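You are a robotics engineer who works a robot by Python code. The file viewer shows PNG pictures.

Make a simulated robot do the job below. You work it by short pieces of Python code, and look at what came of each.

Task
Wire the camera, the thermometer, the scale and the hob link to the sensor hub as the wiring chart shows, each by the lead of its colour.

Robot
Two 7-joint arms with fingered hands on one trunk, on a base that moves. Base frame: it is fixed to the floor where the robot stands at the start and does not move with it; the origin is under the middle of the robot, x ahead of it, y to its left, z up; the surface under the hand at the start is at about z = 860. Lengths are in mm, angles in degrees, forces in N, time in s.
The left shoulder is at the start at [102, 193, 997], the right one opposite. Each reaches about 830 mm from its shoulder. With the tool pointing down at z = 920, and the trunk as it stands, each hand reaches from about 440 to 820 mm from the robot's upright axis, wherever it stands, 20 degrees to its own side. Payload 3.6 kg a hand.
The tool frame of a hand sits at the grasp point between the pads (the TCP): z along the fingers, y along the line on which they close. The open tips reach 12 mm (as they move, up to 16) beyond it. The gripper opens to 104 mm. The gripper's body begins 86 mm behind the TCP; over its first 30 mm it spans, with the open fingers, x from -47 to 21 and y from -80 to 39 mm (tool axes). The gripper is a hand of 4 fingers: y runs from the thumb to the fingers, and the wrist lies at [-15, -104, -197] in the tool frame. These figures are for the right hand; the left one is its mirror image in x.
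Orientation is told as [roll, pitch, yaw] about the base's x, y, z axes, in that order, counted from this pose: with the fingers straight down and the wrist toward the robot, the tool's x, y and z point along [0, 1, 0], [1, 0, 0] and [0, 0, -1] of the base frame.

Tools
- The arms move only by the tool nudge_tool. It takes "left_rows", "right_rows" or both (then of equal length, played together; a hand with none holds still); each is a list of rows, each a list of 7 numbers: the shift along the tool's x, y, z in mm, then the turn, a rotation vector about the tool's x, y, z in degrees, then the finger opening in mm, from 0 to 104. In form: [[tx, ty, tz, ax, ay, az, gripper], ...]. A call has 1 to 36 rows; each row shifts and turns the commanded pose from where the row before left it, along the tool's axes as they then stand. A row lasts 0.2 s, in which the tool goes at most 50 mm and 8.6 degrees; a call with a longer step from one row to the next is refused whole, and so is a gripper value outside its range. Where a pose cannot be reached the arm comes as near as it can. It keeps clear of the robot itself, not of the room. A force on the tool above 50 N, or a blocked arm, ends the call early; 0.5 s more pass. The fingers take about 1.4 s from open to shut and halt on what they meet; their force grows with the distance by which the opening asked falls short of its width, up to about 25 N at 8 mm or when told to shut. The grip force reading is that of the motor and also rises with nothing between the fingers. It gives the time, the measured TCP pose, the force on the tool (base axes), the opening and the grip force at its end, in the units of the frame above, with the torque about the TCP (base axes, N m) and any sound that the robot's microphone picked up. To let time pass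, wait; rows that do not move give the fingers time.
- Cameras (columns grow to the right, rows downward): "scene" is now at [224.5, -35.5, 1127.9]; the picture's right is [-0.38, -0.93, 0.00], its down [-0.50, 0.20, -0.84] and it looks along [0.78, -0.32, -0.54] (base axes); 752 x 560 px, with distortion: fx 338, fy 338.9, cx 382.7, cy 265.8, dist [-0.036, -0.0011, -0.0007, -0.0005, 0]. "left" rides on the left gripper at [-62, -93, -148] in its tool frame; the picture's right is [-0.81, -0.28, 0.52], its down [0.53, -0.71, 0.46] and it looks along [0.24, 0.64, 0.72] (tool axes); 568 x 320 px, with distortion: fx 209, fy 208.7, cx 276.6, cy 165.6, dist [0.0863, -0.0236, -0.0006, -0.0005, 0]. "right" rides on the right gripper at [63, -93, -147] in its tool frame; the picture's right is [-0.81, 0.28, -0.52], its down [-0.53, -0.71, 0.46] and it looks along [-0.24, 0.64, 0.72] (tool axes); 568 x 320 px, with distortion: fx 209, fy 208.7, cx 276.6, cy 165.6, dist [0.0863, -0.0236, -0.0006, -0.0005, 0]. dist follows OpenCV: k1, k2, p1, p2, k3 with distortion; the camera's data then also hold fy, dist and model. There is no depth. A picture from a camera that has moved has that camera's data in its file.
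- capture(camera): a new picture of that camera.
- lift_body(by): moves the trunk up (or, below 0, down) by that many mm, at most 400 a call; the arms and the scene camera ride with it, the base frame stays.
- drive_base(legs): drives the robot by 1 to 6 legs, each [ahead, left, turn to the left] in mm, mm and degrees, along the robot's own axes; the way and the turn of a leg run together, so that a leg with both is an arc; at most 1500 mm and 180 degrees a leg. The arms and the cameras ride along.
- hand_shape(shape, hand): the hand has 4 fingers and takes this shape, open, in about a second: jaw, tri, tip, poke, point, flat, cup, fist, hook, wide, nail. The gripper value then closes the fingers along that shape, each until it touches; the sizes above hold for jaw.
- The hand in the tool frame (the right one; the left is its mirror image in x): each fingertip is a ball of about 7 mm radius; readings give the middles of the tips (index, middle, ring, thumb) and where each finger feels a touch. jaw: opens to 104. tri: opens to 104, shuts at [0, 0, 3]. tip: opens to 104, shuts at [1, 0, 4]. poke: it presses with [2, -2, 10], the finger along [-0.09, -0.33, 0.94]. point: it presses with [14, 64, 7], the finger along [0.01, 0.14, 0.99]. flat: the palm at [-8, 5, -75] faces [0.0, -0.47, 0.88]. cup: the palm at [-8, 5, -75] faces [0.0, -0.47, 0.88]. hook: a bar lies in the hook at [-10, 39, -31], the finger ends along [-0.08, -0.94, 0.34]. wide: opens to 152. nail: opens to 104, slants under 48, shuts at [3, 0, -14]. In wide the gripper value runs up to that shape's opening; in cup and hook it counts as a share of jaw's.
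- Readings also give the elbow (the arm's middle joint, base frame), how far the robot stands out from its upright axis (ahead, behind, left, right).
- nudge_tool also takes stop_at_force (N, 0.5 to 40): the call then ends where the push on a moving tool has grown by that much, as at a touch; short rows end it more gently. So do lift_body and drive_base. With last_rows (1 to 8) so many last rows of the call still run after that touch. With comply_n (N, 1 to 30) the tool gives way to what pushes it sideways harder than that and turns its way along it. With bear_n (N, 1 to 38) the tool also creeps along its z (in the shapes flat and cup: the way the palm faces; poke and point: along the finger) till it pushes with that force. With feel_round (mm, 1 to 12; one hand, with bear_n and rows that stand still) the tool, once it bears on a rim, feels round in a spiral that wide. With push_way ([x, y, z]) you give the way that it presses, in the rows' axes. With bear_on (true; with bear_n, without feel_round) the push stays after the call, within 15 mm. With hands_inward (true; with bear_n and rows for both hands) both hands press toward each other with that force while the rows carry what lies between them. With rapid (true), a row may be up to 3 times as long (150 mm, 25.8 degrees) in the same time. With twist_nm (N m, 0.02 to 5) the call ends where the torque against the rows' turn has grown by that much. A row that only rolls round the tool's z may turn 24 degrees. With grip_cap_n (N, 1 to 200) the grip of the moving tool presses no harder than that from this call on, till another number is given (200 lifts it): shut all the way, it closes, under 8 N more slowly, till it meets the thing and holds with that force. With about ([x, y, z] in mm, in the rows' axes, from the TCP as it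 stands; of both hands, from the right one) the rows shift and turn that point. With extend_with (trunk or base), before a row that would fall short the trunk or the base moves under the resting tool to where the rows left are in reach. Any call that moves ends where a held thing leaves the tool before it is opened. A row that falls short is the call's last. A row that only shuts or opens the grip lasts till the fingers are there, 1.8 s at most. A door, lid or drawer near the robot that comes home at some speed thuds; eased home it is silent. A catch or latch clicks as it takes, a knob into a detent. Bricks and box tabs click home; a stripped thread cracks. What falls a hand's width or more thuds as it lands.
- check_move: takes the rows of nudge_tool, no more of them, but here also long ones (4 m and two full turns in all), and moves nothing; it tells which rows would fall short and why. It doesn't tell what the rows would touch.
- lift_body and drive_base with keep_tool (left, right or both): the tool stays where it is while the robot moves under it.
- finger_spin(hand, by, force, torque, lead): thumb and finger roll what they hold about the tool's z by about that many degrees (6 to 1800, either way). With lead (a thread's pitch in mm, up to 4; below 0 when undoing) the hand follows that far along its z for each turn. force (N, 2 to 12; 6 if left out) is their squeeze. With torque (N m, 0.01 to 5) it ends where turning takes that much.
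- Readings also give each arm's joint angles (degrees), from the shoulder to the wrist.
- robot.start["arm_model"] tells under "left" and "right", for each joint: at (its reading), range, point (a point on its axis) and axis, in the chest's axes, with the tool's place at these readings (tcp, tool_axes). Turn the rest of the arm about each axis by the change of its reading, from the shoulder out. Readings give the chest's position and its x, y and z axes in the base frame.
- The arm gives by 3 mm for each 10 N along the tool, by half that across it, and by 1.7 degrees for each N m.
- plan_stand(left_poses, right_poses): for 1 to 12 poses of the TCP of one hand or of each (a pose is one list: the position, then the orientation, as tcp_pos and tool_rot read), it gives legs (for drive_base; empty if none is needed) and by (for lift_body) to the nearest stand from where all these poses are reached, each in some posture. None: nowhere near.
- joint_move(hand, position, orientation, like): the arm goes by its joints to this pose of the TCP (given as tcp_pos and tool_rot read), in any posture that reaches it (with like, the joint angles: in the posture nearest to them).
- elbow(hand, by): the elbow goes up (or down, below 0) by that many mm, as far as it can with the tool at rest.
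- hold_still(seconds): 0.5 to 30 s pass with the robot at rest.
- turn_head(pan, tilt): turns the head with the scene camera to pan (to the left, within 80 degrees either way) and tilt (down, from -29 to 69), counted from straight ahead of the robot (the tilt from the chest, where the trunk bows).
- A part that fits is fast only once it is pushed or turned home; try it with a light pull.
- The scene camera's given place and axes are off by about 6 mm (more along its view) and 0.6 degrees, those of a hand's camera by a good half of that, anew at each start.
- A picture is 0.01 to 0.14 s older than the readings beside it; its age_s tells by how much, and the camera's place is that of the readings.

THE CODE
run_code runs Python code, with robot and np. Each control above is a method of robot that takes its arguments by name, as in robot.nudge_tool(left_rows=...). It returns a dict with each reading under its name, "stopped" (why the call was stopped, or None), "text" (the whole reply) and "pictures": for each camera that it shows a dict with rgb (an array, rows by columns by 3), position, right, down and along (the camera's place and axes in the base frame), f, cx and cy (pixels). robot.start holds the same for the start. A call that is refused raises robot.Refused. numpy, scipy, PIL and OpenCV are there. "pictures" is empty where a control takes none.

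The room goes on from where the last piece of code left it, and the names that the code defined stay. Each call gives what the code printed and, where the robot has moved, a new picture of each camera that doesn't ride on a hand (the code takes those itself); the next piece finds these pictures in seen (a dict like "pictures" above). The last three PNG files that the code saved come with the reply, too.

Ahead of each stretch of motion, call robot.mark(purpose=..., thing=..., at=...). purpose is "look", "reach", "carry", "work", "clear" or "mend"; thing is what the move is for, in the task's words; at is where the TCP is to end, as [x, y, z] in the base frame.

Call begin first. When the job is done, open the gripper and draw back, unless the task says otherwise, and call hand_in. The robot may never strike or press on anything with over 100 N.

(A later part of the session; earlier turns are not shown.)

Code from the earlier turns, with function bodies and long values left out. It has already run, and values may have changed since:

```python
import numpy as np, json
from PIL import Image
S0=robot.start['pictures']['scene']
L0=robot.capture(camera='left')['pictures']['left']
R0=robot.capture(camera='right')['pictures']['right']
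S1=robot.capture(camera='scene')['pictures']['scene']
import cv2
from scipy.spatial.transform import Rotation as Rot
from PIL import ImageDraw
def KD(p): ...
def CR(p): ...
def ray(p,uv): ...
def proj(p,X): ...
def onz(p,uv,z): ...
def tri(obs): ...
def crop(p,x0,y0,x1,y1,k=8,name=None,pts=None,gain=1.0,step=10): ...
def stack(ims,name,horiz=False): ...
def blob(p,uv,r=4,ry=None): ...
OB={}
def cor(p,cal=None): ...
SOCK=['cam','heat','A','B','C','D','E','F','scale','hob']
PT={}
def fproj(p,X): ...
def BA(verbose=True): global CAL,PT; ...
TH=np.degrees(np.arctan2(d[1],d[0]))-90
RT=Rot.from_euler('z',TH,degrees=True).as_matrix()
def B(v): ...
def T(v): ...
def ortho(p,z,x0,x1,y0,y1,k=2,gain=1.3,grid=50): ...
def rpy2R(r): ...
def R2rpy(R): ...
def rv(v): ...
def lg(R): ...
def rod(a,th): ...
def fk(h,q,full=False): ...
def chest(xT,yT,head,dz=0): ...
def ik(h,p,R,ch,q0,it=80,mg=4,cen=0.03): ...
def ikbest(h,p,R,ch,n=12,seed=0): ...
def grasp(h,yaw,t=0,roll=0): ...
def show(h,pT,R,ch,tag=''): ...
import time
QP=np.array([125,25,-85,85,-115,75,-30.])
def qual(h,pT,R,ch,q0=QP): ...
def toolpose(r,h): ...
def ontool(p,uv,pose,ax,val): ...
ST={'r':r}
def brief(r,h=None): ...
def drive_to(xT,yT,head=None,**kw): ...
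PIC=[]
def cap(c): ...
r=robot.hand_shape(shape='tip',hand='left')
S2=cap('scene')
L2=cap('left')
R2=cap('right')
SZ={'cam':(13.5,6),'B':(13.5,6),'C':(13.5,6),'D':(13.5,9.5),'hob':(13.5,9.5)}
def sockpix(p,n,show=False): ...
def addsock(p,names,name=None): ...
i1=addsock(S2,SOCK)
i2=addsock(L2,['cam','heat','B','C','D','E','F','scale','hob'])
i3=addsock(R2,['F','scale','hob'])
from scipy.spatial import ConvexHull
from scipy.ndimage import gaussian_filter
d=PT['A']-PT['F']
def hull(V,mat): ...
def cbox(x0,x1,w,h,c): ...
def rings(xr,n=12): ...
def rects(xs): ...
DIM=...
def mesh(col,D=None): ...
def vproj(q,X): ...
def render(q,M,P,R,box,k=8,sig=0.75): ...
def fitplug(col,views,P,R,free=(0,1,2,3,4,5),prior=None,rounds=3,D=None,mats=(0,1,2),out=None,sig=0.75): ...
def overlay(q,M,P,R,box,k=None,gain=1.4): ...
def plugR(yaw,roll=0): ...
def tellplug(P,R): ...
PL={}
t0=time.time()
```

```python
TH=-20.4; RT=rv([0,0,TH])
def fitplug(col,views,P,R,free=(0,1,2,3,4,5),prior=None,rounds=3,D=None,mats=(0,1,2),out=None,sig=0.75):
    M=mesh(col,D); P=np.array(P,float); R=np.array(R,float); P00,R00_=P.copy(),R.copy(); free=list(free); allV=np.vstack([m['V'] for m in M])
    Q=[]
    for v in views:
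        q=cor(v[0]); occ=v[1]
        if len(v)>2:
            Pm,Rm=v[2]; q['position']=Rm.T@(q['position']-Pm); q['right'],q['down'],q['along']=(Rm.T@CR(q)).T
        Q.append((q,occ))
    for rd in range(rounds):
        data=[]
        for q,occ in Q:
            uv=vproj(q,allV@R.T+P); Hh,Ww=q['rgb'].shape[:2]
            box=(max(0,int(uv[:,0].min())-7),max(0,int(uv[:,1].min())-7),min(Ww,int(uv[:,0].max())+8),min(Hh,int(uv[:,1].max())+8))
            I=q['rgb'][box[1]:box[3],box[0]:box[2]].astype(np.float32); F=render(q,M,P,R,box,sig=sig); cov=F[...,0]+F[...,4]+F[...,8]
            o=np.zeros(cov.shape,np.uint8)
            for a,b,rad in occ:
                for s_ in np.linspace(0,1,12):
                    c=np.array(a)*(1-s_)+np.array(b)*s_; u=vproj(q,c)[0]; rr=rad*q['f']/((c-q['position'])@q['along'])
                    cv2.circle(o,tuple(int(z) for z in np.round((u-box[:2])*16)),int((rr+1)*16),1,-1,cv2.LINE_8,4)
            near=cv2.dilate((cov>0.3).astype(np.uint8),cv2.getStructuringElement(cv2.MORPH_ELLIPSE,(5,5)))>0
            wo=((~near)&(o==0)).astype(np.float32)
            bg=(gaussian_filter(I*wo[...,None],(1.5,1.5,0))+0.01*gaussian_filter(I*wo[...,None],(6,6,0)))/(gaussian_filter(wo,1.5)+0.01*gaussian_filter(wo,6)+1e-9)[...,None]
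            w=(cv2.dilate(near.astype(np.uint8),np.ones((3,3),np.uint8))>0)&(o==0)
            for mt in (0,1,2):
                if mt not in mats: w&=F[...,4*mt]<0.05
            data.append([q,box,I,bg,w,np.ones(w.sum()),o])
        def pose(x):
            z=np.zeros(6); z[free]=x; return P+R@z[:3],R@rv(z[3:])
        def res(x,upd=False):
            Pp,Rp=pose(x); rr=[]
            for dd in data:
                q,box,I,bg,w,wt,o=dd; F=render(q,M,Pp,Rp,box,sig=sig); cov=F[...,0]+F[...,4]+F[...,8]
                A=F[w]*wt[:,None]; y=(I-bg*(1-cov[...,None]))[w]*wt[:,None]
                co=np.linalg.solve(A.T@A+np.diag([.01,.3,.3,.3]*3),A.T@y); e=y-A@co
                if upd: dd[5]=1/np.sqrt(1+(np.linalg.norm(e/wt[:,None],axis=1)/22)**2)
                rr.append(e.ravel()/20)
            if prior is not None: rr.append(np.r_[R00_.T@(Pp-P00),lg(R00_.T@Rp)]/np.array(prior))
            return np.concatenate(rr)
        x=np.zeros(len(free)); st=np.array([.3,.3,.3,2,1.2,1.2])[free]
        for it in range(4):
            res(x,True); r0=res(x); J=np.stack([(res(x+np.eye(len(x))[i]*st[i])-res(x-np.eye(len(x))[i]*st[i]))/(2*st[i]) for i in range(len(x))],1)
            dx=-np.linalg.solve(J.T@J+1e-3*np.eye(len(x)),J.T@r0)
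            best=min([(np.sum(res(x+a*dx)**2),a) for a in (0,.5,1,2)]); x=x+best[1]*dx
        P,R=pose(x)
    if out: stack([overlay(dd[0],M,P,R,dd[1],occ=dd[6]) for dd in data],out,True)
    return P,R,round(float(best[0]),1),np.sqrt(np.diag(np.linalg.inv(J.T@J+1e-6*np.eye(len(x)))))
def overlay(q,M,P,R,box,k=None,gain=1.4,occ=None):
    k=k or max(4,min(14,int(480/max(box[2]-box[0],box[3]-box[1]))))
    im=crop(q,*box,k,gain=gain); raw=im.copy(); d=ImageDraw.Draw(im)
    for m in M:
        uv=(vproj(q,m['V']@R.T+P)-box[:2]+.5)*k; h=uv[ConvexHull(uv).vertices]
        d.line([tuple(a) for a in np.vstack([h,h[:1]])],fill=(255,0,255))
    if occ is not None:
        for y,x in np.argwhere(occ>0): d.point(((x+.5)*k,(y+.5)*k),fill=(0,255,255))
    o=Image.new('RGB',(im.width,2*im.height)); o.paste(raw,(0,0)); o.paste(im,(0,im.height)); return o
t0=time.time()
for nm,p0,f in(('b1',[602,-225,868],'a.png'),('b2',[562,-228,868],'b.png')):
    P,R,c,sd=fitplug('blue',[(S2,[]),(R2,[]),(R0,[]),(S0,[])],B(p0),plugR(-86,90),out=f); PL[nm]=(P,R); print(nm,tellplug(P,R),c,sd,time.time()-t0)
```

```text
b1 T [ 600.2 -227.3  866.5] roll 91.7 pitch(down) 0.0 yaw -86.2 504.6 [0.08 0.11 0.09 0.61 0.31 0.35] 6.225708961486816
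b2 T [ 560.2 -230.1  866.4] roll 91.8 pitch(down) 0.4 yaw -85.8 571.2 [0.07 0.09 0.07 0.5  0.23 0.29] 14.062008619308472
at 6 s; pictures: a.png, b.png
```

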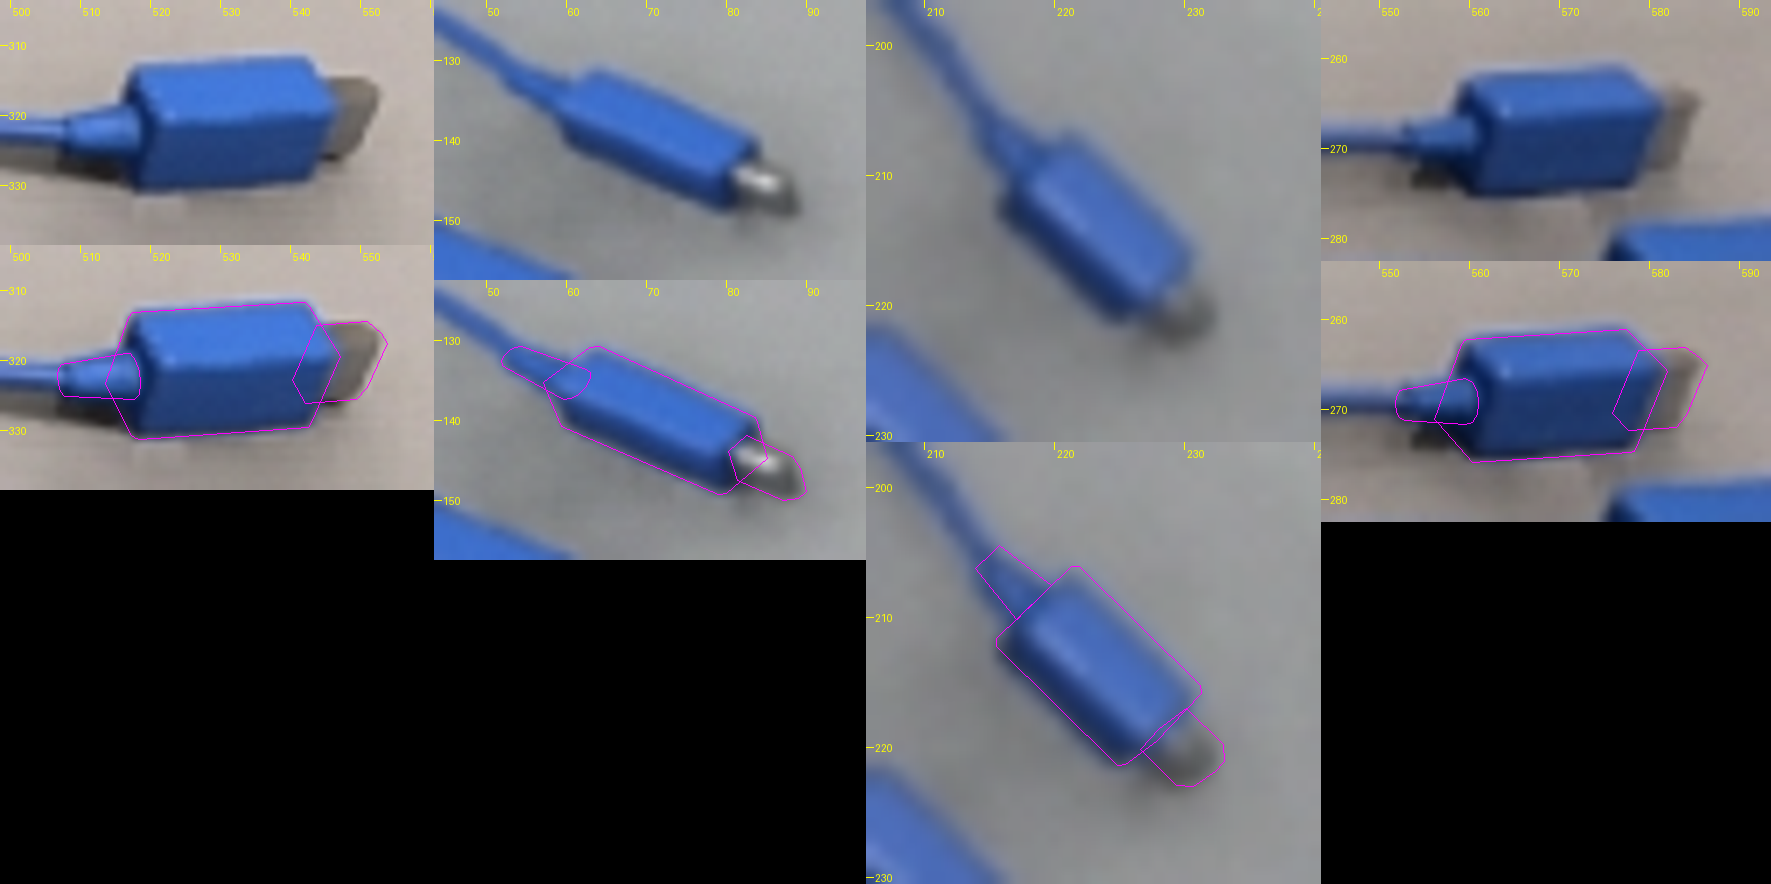

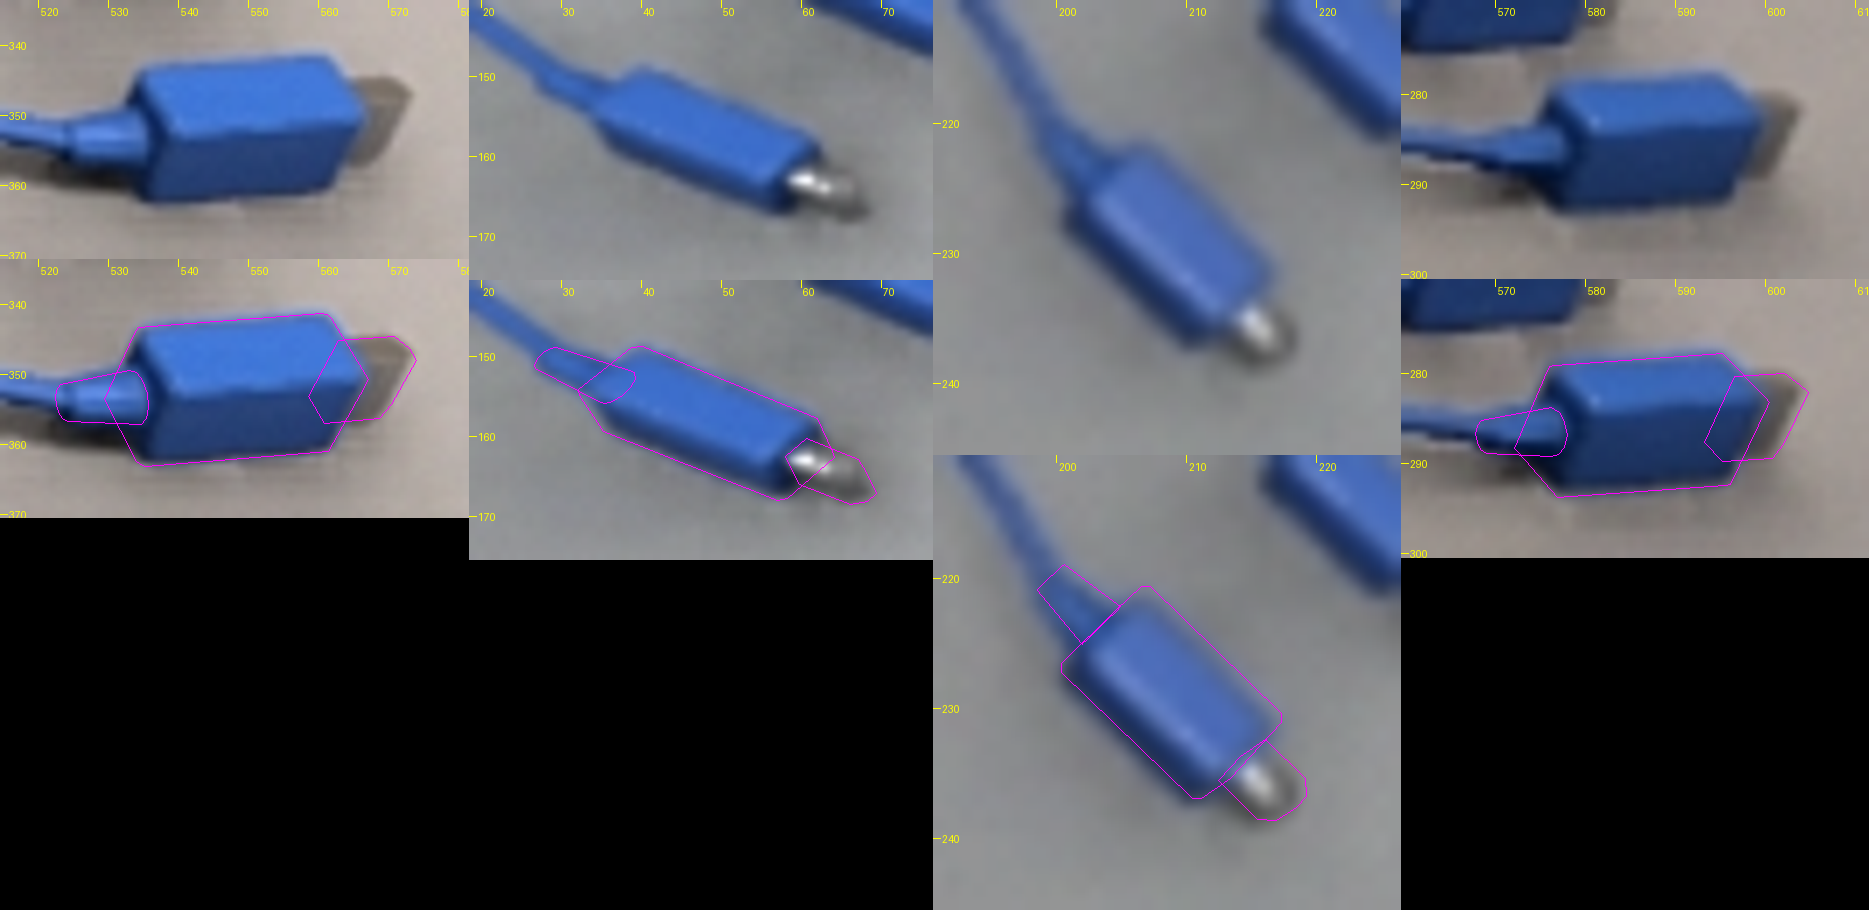

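```python
def flatgrasp(h,t=35,ar=9,ap=9):
    """tool axes in the plug frame (x to the tip, z up when seated)"""
    sg=1 if h=='right' else -1
    R=RT.T@grasp(h,0,t,90)
    return rv([0,ap,0])@rv([-sg*ar,0,0])@R
def chestnow():
    r=ST['r']; return np.array(r['chest position']),Rot.from_matrix(np.array(r['chest axes']).T).as_matrix()
G=flatgrasp('left'); print(G)
for nm,v in [('PIP',[-5,30.5,-40]),('MCP',[-5,31,-84]),('mPIP',[11,28,-36]),('cam',[-62,-93,-152]),('wrist',[15,-104,-201])]: print(nm,(G@v).round(1))
Rp=plugR(-86.2,90); Rg=Rp@G; print('tool at pick (table axes)\n',RT.T@Rg)
for nm,v in [('thumb',[0,-12,0]),('index',[0,12,0]),('mPIP',[11,22,-26]),('rPIP',[28,20,-32]),('palm',[47,0,-90])]: print(nm,(RT.T@Rg@v).round(1))
Pg=B([600.2,-227.3,869.5])-Rg@[0,0,4]
ch=chestnow()
Ppre=Pg-Rg[:,2]*30+[0,0,55]
q1,ep,er,pts=ik('left',Ppre,Rg,ch,QP); print('pre',q1.round(),ep,er,T(pts[3]))
q2,ep,er,pts=ik('left',Pg,Rg,ch,q1); print('grasp',q2.round(),ep,er,T(pts[3]))
Ri=RT@G; Pi=B([835,81,894]); q3,ep,er,pts=ik('left',Pi,Ri,ch,q2); print('ins',q3.round(),ep,er,T(pts[3]))
for o in ikbest('left',Ppre,Rg,ch,20): print('alt',round(o[0]),o[1].round(),T(o[2][3]).round())
for o in ikbest('left',Pi,Ri,ch,20): print('altins',round(o[0]),o[1].round(),T(o[2][3]).round())
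q0=np.array(ST['r']['left_joint angles'])
for s_ in np.linspace(0,1,9):
    x,Rx,pts,_=fk('left',q0+(q1-q0)*s_,True); print(round(s_,2),T(ch[0]+ch[1]@x).round(),'wrist',T(ch[0]+ch[1]@pts[6]).round(),'z',(RT.T@ch[1]@Rx[:,2]).round(2))
```

```text
[[-0.82 -0.15  0.55]
 [-0.57  0.16 -0.81]
 [ 0.04 -0.98 -0.22]]
PIP [-22.5  40.  -21.3]
MCP [-46.6  75.6 -12.3]
mPIP [-33.1  27.3 -19.1]
cam [-17.7 143.6 121.2]
wrist [-106.1  137.9  145.5]
tool at pick (table axes)
 [[-0.09  0.96  0.25]
 [ 0.82  0.22 -0.53]
 [-0.57  0.16 -0.81]]
thumb [-11.6  -2.6  -1.9]
index [11.6  2.6  1.9]
mPIP [13.6 27.6 18.2]
rPIP [ 8.6 44.3 13.2]
palm [-27.1  86.3  46.2]
pre [ 146.   13.  -86.  125. -128.   90.  -43.] 2.8563464471519893e-13 2.124457363569431e-14 [ 523.94  161.79 1094.54]
grasp [ 139.    9.  -96.  124. -140.   87.  -37.] 2.21980646867526e-13 2.1242156008243296e-14 [ 536.27  140.56 1053.87]
ins [119.  45. -67.  75. -80.  69. -28.] 2.2914314707516465e-13 2.2955622400013452e-14 [469.9  321.48 972.46]
alt 19 [ 146.   13.  -86.  125. -128.   90.  -43.] [ 524.  162. 1095.]
alt 19 [ 146.   13.  -86.  125. -128.   90.  -43.] [ 524.  162. 1095.]
alt 19 [ 146.   13.  -86.  125. -128.   90.  -43.] [ 524.  162. 1095.]
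alt 10 [ 127.    9.  -70.  125.   41. -105.  122.] [ 541.  142. 1000.]
alt 10 [ 127.    9.  -70.  125.   41. -105.  122.] [541. 142. 999.]
alt 10 [ 126.    9.  -70.  125.   41. -105.  122.] [541. 141. 998.]
alt 10 [ 126.    9.  -70.  125.   41. -105.  122.] [541. 141. 998.]
alt 10 [ 126.    9.  -70.  125.   41. -105.  122.] [541. 141. 998.]
alt 10 [ 126.    9.  -70.  125.   41. -105.  122.] [541. 141. 997.]
altins 46 [120.  45. -68.  75. -80.  69. -28.] [470. 322. 974.]
altins 46 [120.  45. -68.  75. -80.  69. -28.] [470. 322. 974.]
altins 46 [120.  45. -68.  75. -80.  69. -28.] [470. 322. 974.]
altins 45 [119.  44. -66.  75. -81.  70. -28.] [470. 321. 971.]
altins 45 [118.  44. -65.  75. -82.  70. -28.] [471. 320. 968.]
altins 20 [104.  35. -35.  75.  79. -86. 152.] [482. 286. 910.]
altins 20 [117.  44. -63.  75.  97. -71. 152.] [471. 319. 964.]
altins 19 [107.  38. -43.  75.  85. -81. 153.] [478. 299. 925.]
altins 19 [112.  42. -54.  75.  92. -76. 153.] [474. 312. 947.]
altins 19 [111.  41. -51.  75.  90. -77. 153.] [475. 308. 941.]
altins 12 [-36. 135.  70.  75. 128. -52. 143.] [ 463.  323. 1056.]
altins 9 [-28. 138.  57.  75. -40.  47. -43.] [ 462.  314. 1082.]
altins 9 [-28. 138.  56.  75. -39.  47. -43.] [ 462.  313. 1083.]
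altins 9 [-28. 138.  56.  75. -39.  47. -43.] [ 462.  313. 1084.]
altins 9 [-27. 138.  55.  75. -38.  47. -44.] [ 462.  312. 1087.]
altins 9 [-27. 138.  55.  75. -38.  46. -44.] [ 462.  312. 1087.]
altins 4 [ 153.  -19.  125.   75.   99.   84. -106.] [ 510.   42. 1109.]
altins 4 [153. -19. 125.  75. -81. -84.  74.] [ 510.   42. 1109.]
0.0 [ 682.    4. 1146.] wrist [ 611.   19. 1299.] z [-0.  0. -1.]
0.12 [ 765.  -34. 1214.] wrist [ 620.  -17. 1300.] z [ 0.59  0.08 -0.8 ]
0.25 [ 771.  -92. 1313.] wrist [ 606.  -56. 1303.] z [ 0.96  0.1  -0.24]
0.38 [ 693. -178. 1373.] wrist [ 570.  -98. 1289.] z [ 0.91 -0.08  0.41]
0.5 [ 575. -268. 1342.] wrist [ 527. -135. 1248.] z [ 0.45 -0.45  0.77]
0.62 [ 482. -321. 1222.] wrist [ 495. -156. 1187.] z [-0.11 -0.79  0.6 ]
0.75 [ 464. -319. 1073.] wrist [ 481. -159. 1124.] z [-0.39 -0.92  0.02]
0.88 [ 517. -273.  969.] wrist [ 482. -148. 1079.] z [-0.22 -0.79 -0.56]
1.0 [ 592. -209.  952.] wrist [ 483. -131. 1056.] z [ 0.25 -0.53 -0.81]
at 6 s; pictures: none, as the robot has not moved
```

```python
from scipy.interpolate import PchipInterpolator, CubicSpline
CMD={h:toolpose(ST['r'],h) for h in('left','right')}; GR={'left':104.,'right':104.}
def mkrows(h,way,vmax=40,wmax=7.5,n=None,ease=True,start=None):
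    """way: list of (P,R,grip); smooth path from the commanded pose"""
    P0,R0_=start or CMD[h]; W=[(P0,R0_,GR[h])]+[(np.array(w[0],float),w[1],w[2] if len(w)>2 and w[2] is not None else None) for w in way]
    g=[W[0][2]]
    for w in W[1:]: g.append(g[-1] if w[2] is None else w[2])
    seg=[max(np.linalg.norm(W[i+1][0]-W[i][0])/vmax,np.linalg.norm(lg(W[i][1].T@W[i+1][1]))/wmax,1e-3) for i in range(len(W)-1)]
    s=np.r_[0,np.cumsum(seg)]; Pp=np.array([T(w[0]) for w in W]); 
    fP=PchipInterpolator(s,Pp); fR=PchipInterpolator(s,np.array([lg(R0_.T@w[1]) for w in W]))
    N=n or max(1,int(np.ceil(s[-1]*(1.2 if ease and s[-1]>2 else 1))))
    while True:
        u=np.arange(N+1)/N
        if ease and N>2: u=0.6*u+0.4*(0.5-0.5*np.cos(np.pi*u))
        Ps=[B(p) for p in fP(u*s[-1])]; Rs=[R0_@rv(v) for v in fR(u*s[-1])]; gs=np.interp(u*s[-1],s,g)
        rows=[[*(Rs[i].T@(Ps[i+1]-Ps[i])),*lg(Rs[i].T@Rs[i+1]),gs[i+1]] for i in range(N)]
        a=np.array(rows)
        if np.linalg.norm(a[:,:3],axis=1).max()<49 and np.linalg.norm(a[:,3:6],axis=1).max()<8.5: break
        N+=1
    return np.round(a,3).tolist(),(Ps[-1],Rs[-1]),g[-1]
def chk(h,way,**kw):
    rows,_,_=mkrows(h,way,**kw); r=robot.check_move(**{h+'_rows':rows}); print(len(rows),'rows:',r['text'][:900]); return r
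def go(h,way,vmax=40,wmax=7.5,n=None,ease=True,still=0,**kw):
    rows,end,g=mkrows(h,way,vmax,wmax,n,ease); rows+=[[0,0,0,0,0,0,g]]*still
    r=robot.nudge_tool(**{h+'_rows':rows},**kw); GR[h]=g; m=toolpose(r,h); brief(r,h)
    print('   rows',len(rows),'err',T(m[0]-end[0]).round(2),(RT.T@m[1]@lg(end[1].T@m[1])).round(2))
    CMD[h]=m if (r['stopped'] or kw.get('bear_n') or kw.get('comply_n')) else end
    return r
Ppre=Pg+B([0,8,45])
way=[(B([640,-120,1020]),CMD['left'][1]@rv(0.65*lg(CMD['left'][1].T@Rg)),55),(Ppre,Rg,24)]
chk('left',way+[(Pg,Rg,24)])
```

```text
12 rows: every row is in reach
left fingertips at the last pose, as now bent (base frame): [[540.0, -428.0, 879.0], [479.0, -384.0, 904.0], [479.0, -365.0, 902.0], [425.0, -413.0, 861.0]]
at 8 s; pictures: scene
```

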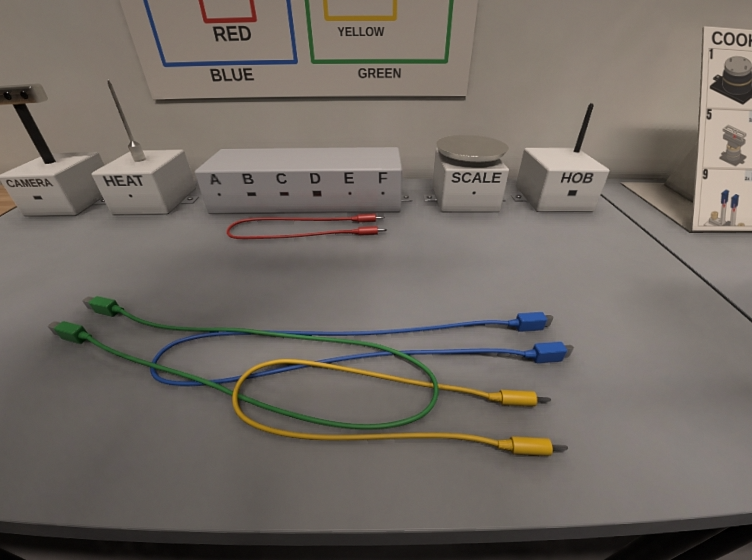

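```python
robot.mark(purpose='reach',thing='blue lead (hub end)',at=Pg.tolist())
Ppre=Pg+B([0,4,30])
way=[(B([640,-130,1010]),CMD['left'][1]@rv(0.65*lg(CMD['left'][1].T@Rg)),50),(Ppre,Rg,24)]
r=go('left',way)
L3=cap('left'); S3=cap('scene'); R3=cap('right')
for p in(L3,S3,R3): p['st']=r
crop(L3,0,0,568,320,2,'a.png',step=50,gain=1.3)
crop(S3,400,200,620,400,5,'b.png',gain=1.6,step=20)
```

```text
t 10.4 stopped None
left T [ 597.9 -221.5  902.1] rpy [-34.9, -9.2, -7.5] F [0.1 0.6 0.1] M [-0.03 -0.    0.04] w 24.9 g 0.0
   q [125.5, 9.0, -80.1, 123.9, 35.7, -99.3, 127.4] elbow [542. 140. 991.] tips [[-1.8, 17.1, 3.1], [8.5, -4.0, -47.3], [24.6, -6.6, -55.8], [-1.2, -20.5, 3.5]]
  > left joints allow a turn about the tool's z of: [360.0, -50.0]
   rows 11 err [-1.29 -0.3  -0.64] [ 0.14 -0.17  0.12]
at 10 s; pictures: scene, a.png, b.png
```

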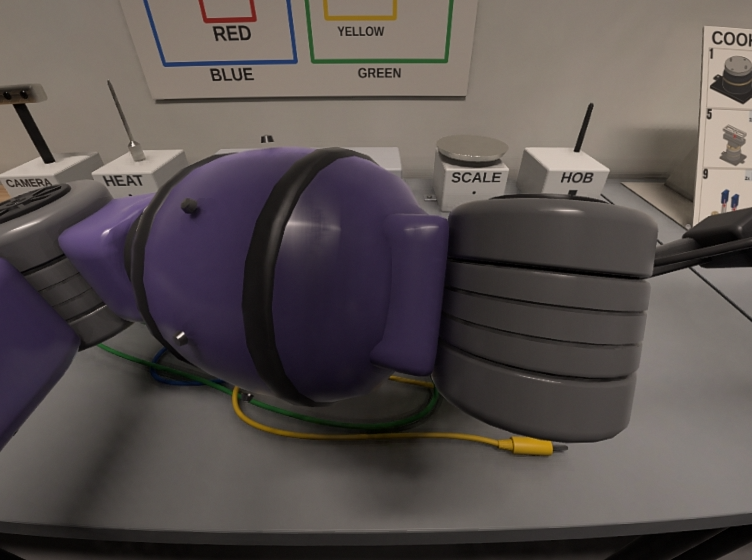

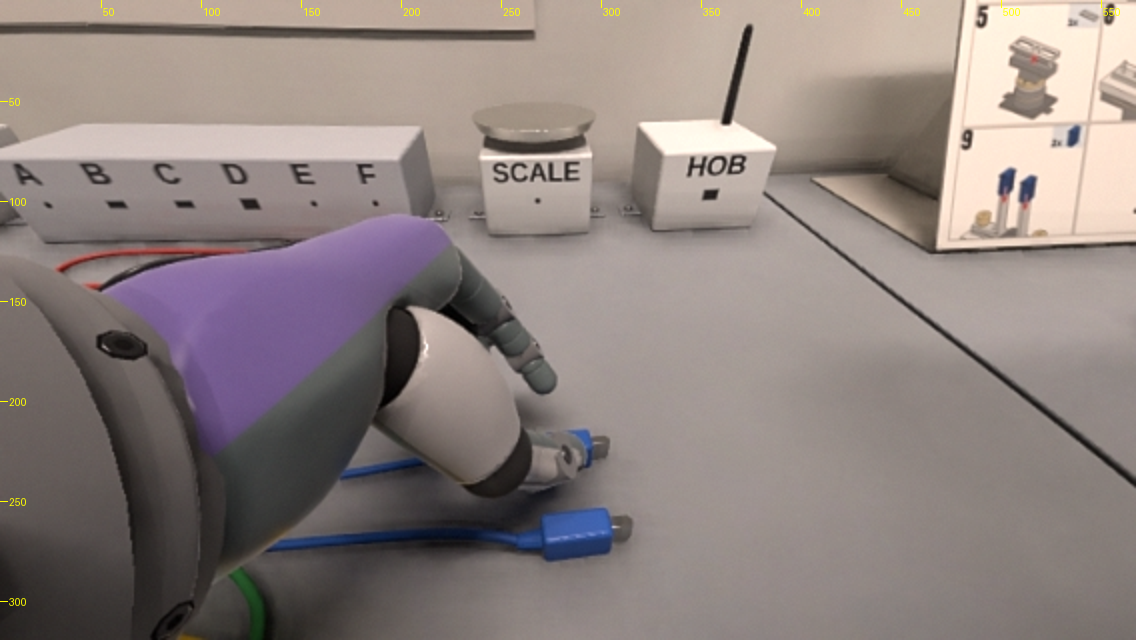

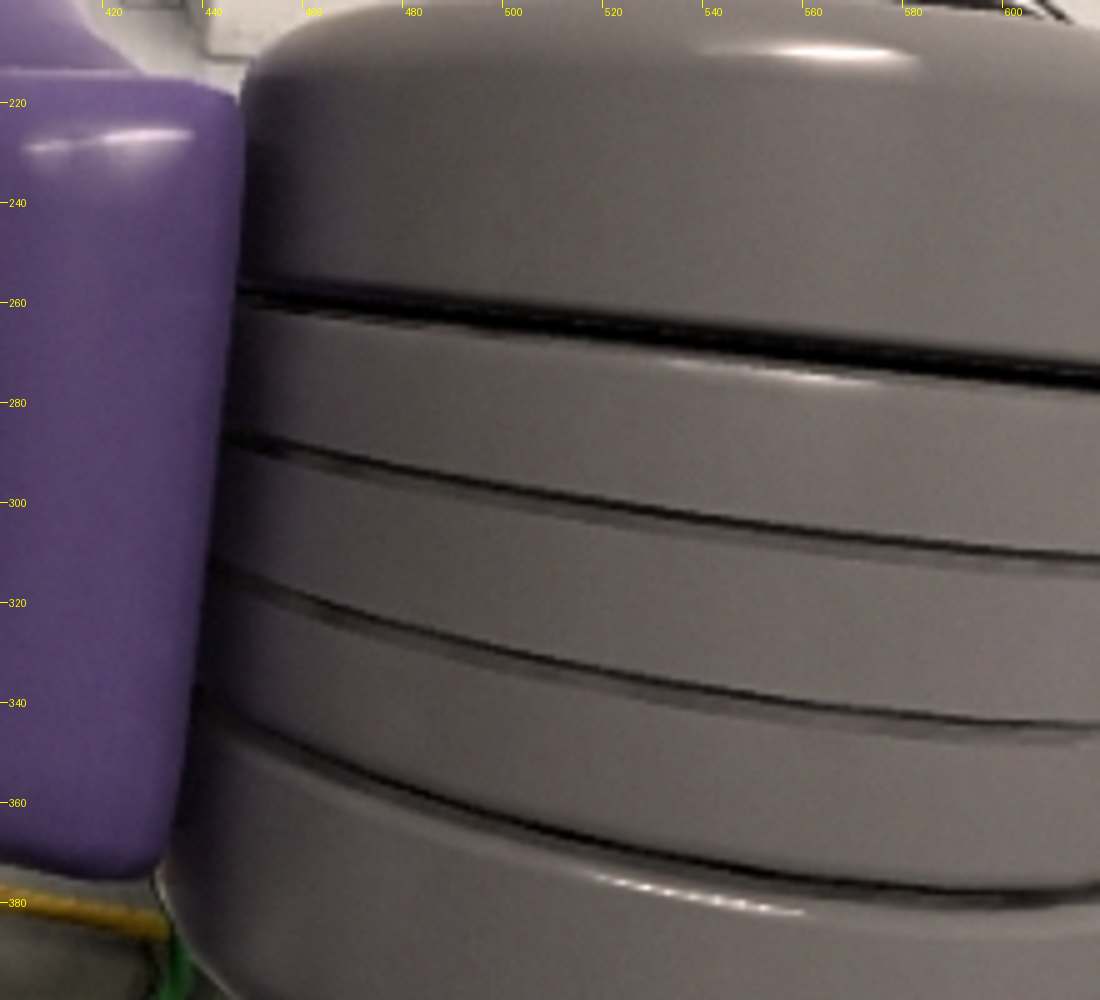

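```python
i1=addsock(L3,['A','B','C','D','E','F','scale','hob']); i2=addsock(R3,['F','scale','hob'])
s=BA()
def fing(p,h,r=None,rt=8.5):
    r=r or p['st']; P,R=toolpose(r,h); t=np.array(r[h+'_fingertips']); sg=1 if h=='right' else -1
    return [(P+R@t[0],P+R@(t[0]+[sg*3,14,-30]),7.5),(P+R@t[3],P+R@(t[3]+[sg*2,-24,-30]),rt)]
def tips(r,h): P,R=toolpose(r,h); return np.array(r[h+'_fingertips'])@R.T+P
print('tips T',tips(r,'left')@RT)
for nm,f in(('b1','a.png'),('b2','b.png')):
    P,R,c,sd=fitplug('blue',[(S2,[]),(R2,[]),(R0,[]),(L3,fing(L3,'left',rt=12) if nm=='b1' else [])],*PL[nm],out=f,rounds=2); PL[nm]=(P,R); print(nm,tellplug(P,R),c,sd)
crop(L3,235,160,325,285,10,'c.png',gain=1.5,pts=vproj(cor(L3),tips(r,'left')))
```

```text
left A [ 23.6 102.2] [-6.63  2.73]
  left B [ 58.  101.9] [-5.58  2.6 ]
  left C [ 91.9 101.7] [-4.63  2.52]
  left D [124.8 101.6] [-3.67  2.44]
  left E [156.6 101.5] [-2.79  2.49]
  left F [187.3 101.3] [-2.05  2.38]
  left scale [268.4 100. ] [-0.57  2.06]
  left hob [354.7  97. ] [0.28 1.66]
  right F [99.2 12.2] [-0.96  0.7 ]
  right scale [168.5  61.2] [-0.62  0.86]
  right hob [230.4 104.8] [-0.66  1.24]
scene [ 0.07  0.49  3.52 -0.41  0.12  0.2 ]
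left [ 0.85  1.69  0.15  0.02 -0.17  0.08]
right [ 0.27 -3.2  -2.01  0.09  0.42 -0.06]
A [ 867.1 -124.8  896.1] rms 0.14 6
B [ 848.9 -173.6  896.1] rms 0.22 7
C [ 830.7 -222.4  896.1] rms 0.16 7
D [ 812.6 -271.2  896.1] rms 0.17 7
E [ 794.4 -320.   896.1] rms 0.11 7
F [ 776.3 -368.9  896. ] rms 0.27 9
cam [973.9 161.6 896.1] rms 0.13 5
heat [917.8  11.3 896.1] rms 0.11 5
scale [ 726. -505.  896.] rms 0.16 7
hob [ 670.3 -655.1  895.9] rms 0.26 7
y1tip [ 405.9 -375.7  867.9] rms 0.61 3
y2tip [ 369.7 -359.   868.1] rms 0.56 3
r1tip [ 751.8 -360.3  867.4] rms 0.33 3
r2tip [ 714.5 -350.5  867.2] rms 0.14 3
hubTL [877.4 -98.8 934.9] rms 0.47 3
hubTR [ 766.6 -395.6  933.6] rms 0.04 2
hubBL [877.2 -99.3 864.7] rms 0.47 3
hubBR [ 769.4 -396.1  862.5] rms 0.37 3
hubTLb [ 977.4 -135.4  935.6] rms 0.24 3
g1c [657.6  -6.2 877.8] rms 0.4 4
g2c [625.9  16.4 876.6] rms 0.38 4
tips T [[ 615.32 -220.82  903.34]
 [ 581.17 -190.4   934.95]
 [ 574.98 -173.28  932.33]
 [ 579.18 -228.83  896.67]]
b1 T [ 600.3 -225.3  868.5] roll 92.5 pitch(down) -0.3 yaw -86.4 505.2 [0.08 0.13 0.09 0.67 0.33 0.42]
b2 T [ 560.7 -228.2  868.1] roll 90.8 pitch(down) 1.0 yaw -84.9 838.2 [0.06 0.11 0.06 0.39 0.21 0.31]
at 10 s; pictures: a.png, b.png, c.png
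```

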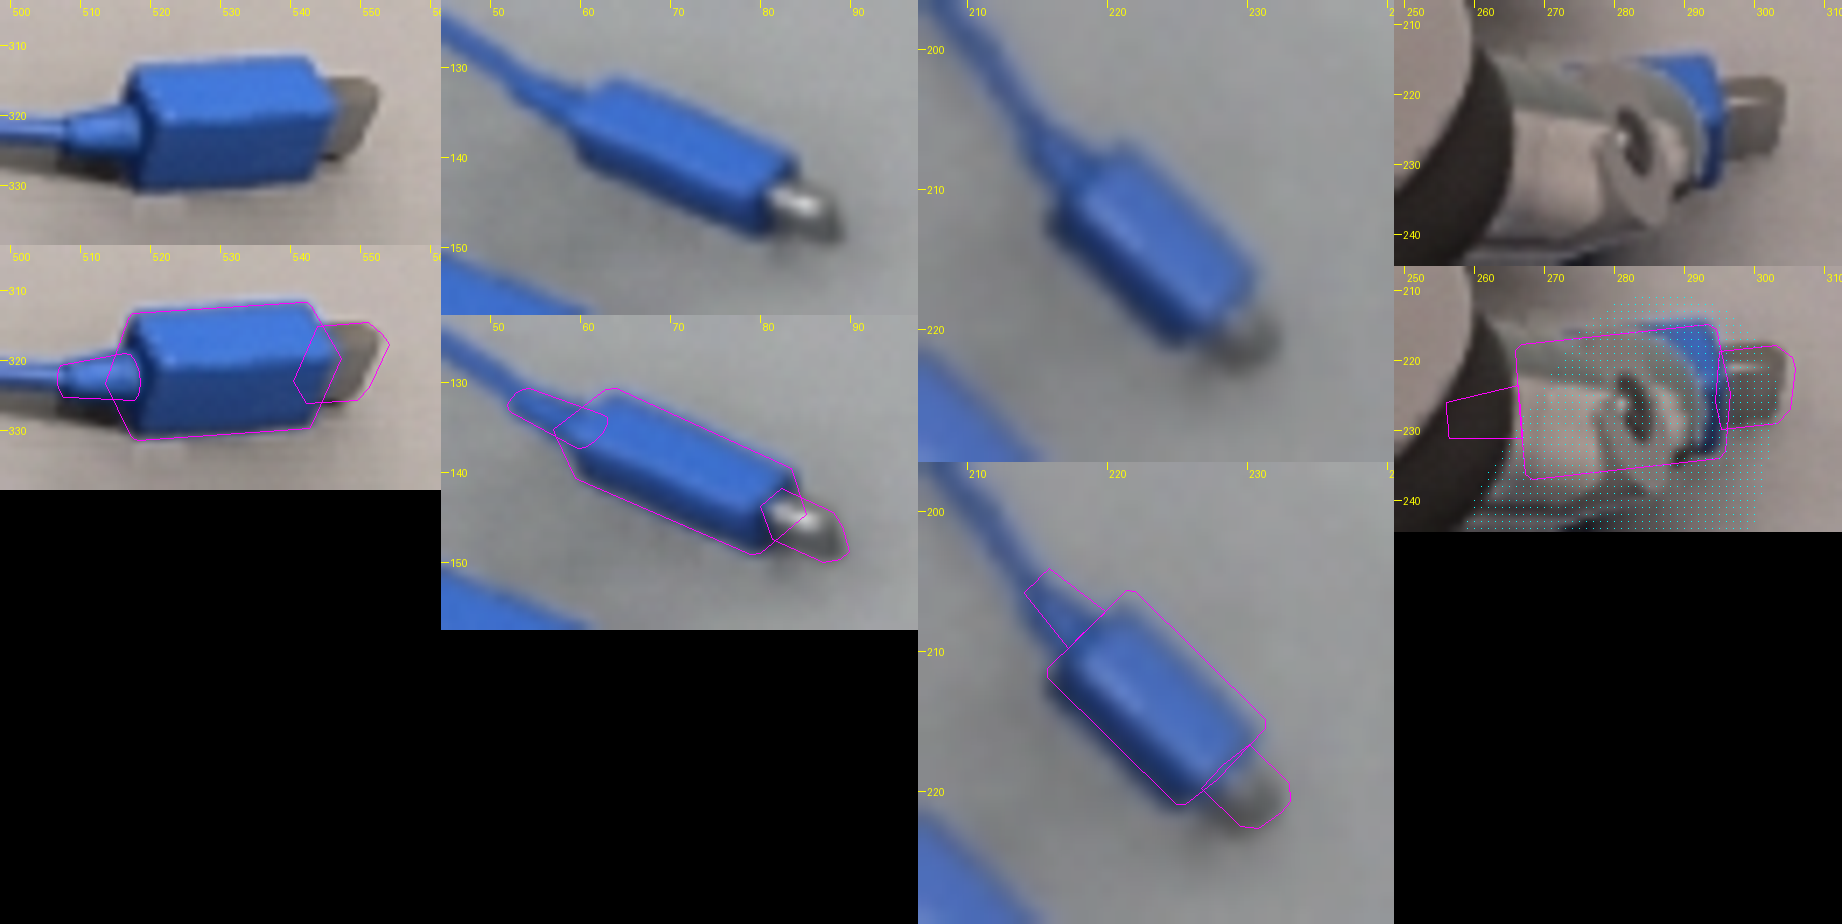

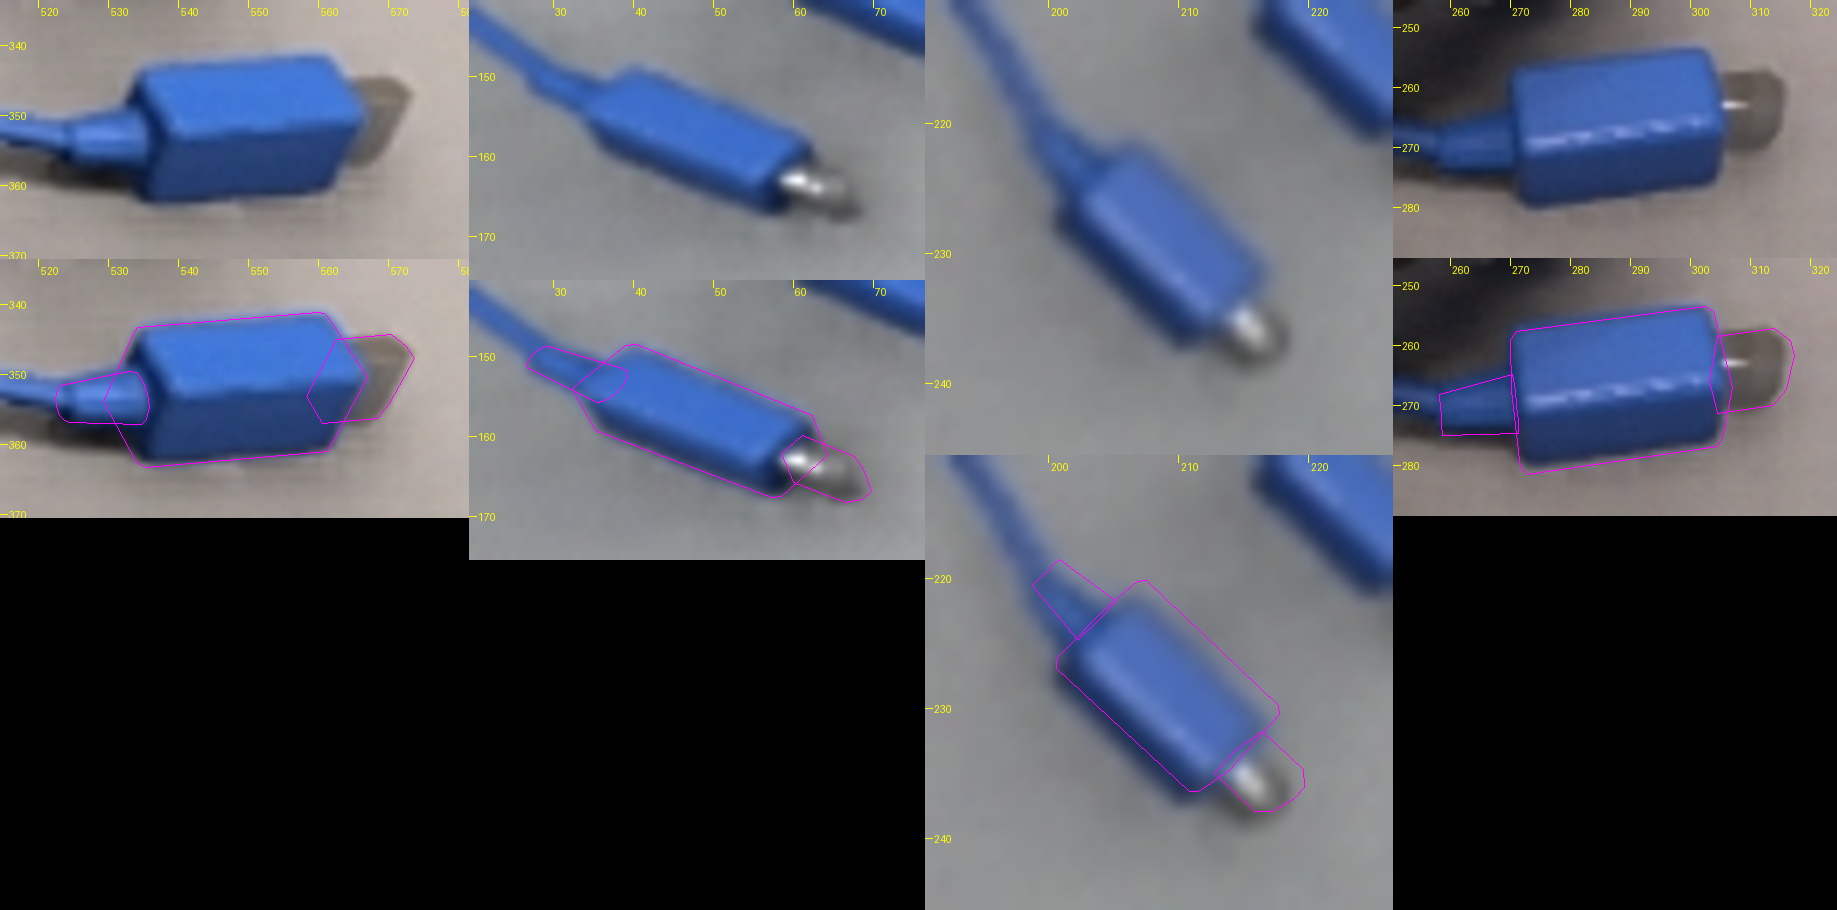

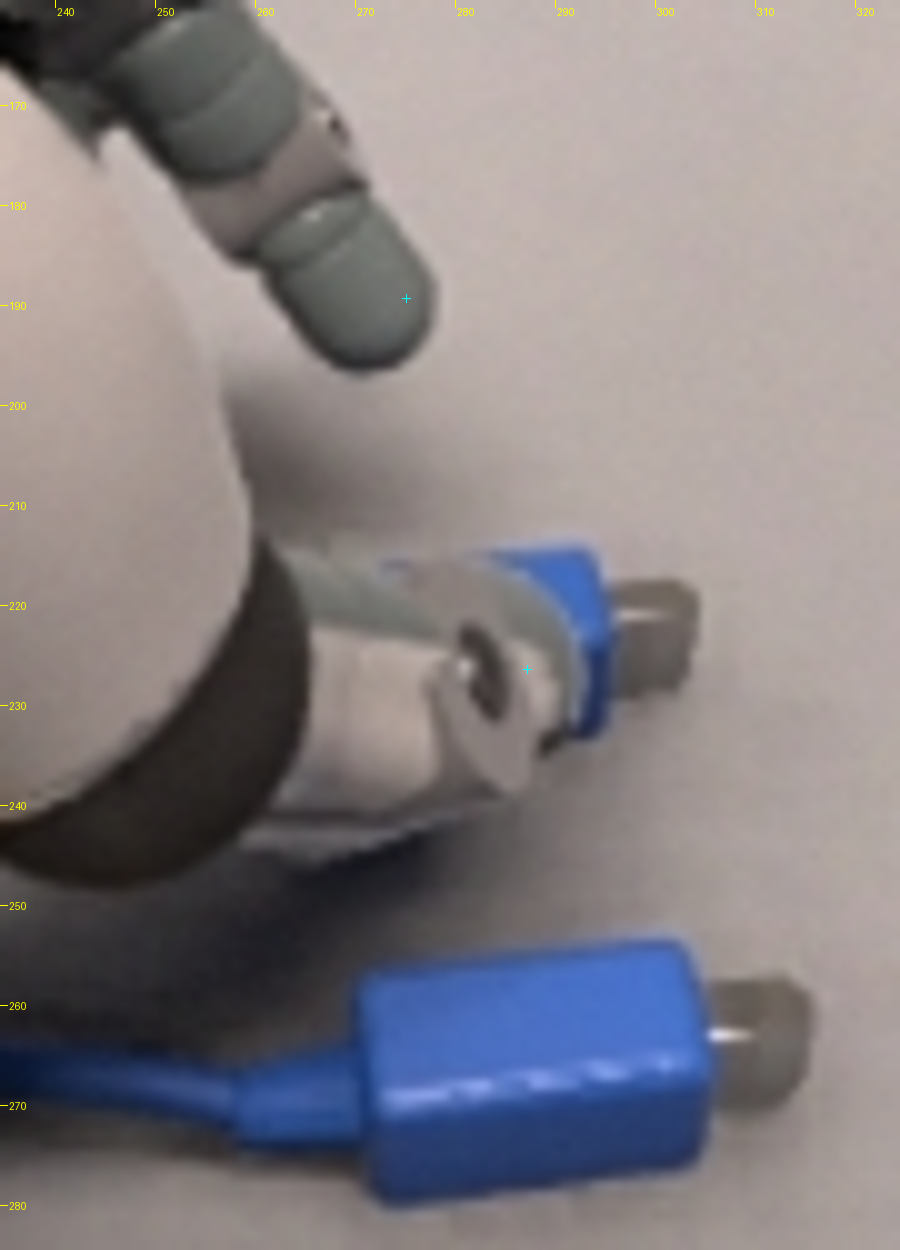

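```python
for p in(S0,S1,L0,R0): p['st']=robot.start
st2={'left_tcp_pos':B([0,0,0])}
def tipview(p,h,idx,r=None,k=14,half=16,gain=2.0):
    r=r or p['st']; q=cor(p); X=tips(r,h)[idx]; u=vproj(q,X)[0]; rr=7*q['f']/((X-q['position'])@q['along'])
    box=(int(u[0])-half,int(u[1])-half,int(u[0])+half,int(u[1])+half); im=crop(p,*box,k,gain=gain,pts=u,step=5); d=ImageDraw.Draw(im)
    dv=(X-q['position']); D=np.linalg.norm(dv); dv/=D; a=np.cross(dv,[0,0,1]); a/=np.linalg.norm(a); b=np.cross(dv,a)
    c=(vproj(q,np.array([X+7*(a*np.cos(t)+b*np.sin(t)) for t in np.linspace(0,2*np.pi,40)]))-box[:2]+.5)*k
    d.line([tuple(z) for z in c],fill=(255,0,255)); print(p['cam'],h,idx,u.round(1),round(rr,1)); return im
stack([tipview(L0,'left',0),tipview(L0,'left',1),tipview(L0,'left',3,half=20,k=11),tipview(L3,'left',0)],'a.png',True)
stack([tipview(R0,'right',0),tipview(R0,'right',1),tipview(R0,'right',3,half=20,k=11),tipview(S1,'right',0)],'b.png',True)
stack([tipview(S1,'left',0),tipview(S1,'left',1),tipview(S1,'left',2),tipview(S1,'left',3,half=20,k=11)],'c.png',True)
```

```text
left left 0 [268.6 157.8] 6.7
left left 1 [256.  166.3] 6.5
left left 3 [304.  280.7] 10.1
left left 0 [275.1 189.4] 7.5
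right right 0 [283.2 160.4] 6.6
right right 1 [295.2 168.5] 6.4
right right 3 [247.8 284.3] 10.0
scene right 0 [629.7 209.8] 6.9
scene left 0 [116.5 190.9] 7.8
scene left 1 [ 95.1 192.9] 7.9
scene left 2 [ 72.7 188.8] 8.1
scene left 3 [ 43.  199.8] 12.0
at 10 s; pictures: a.png, b.png, c.png
```

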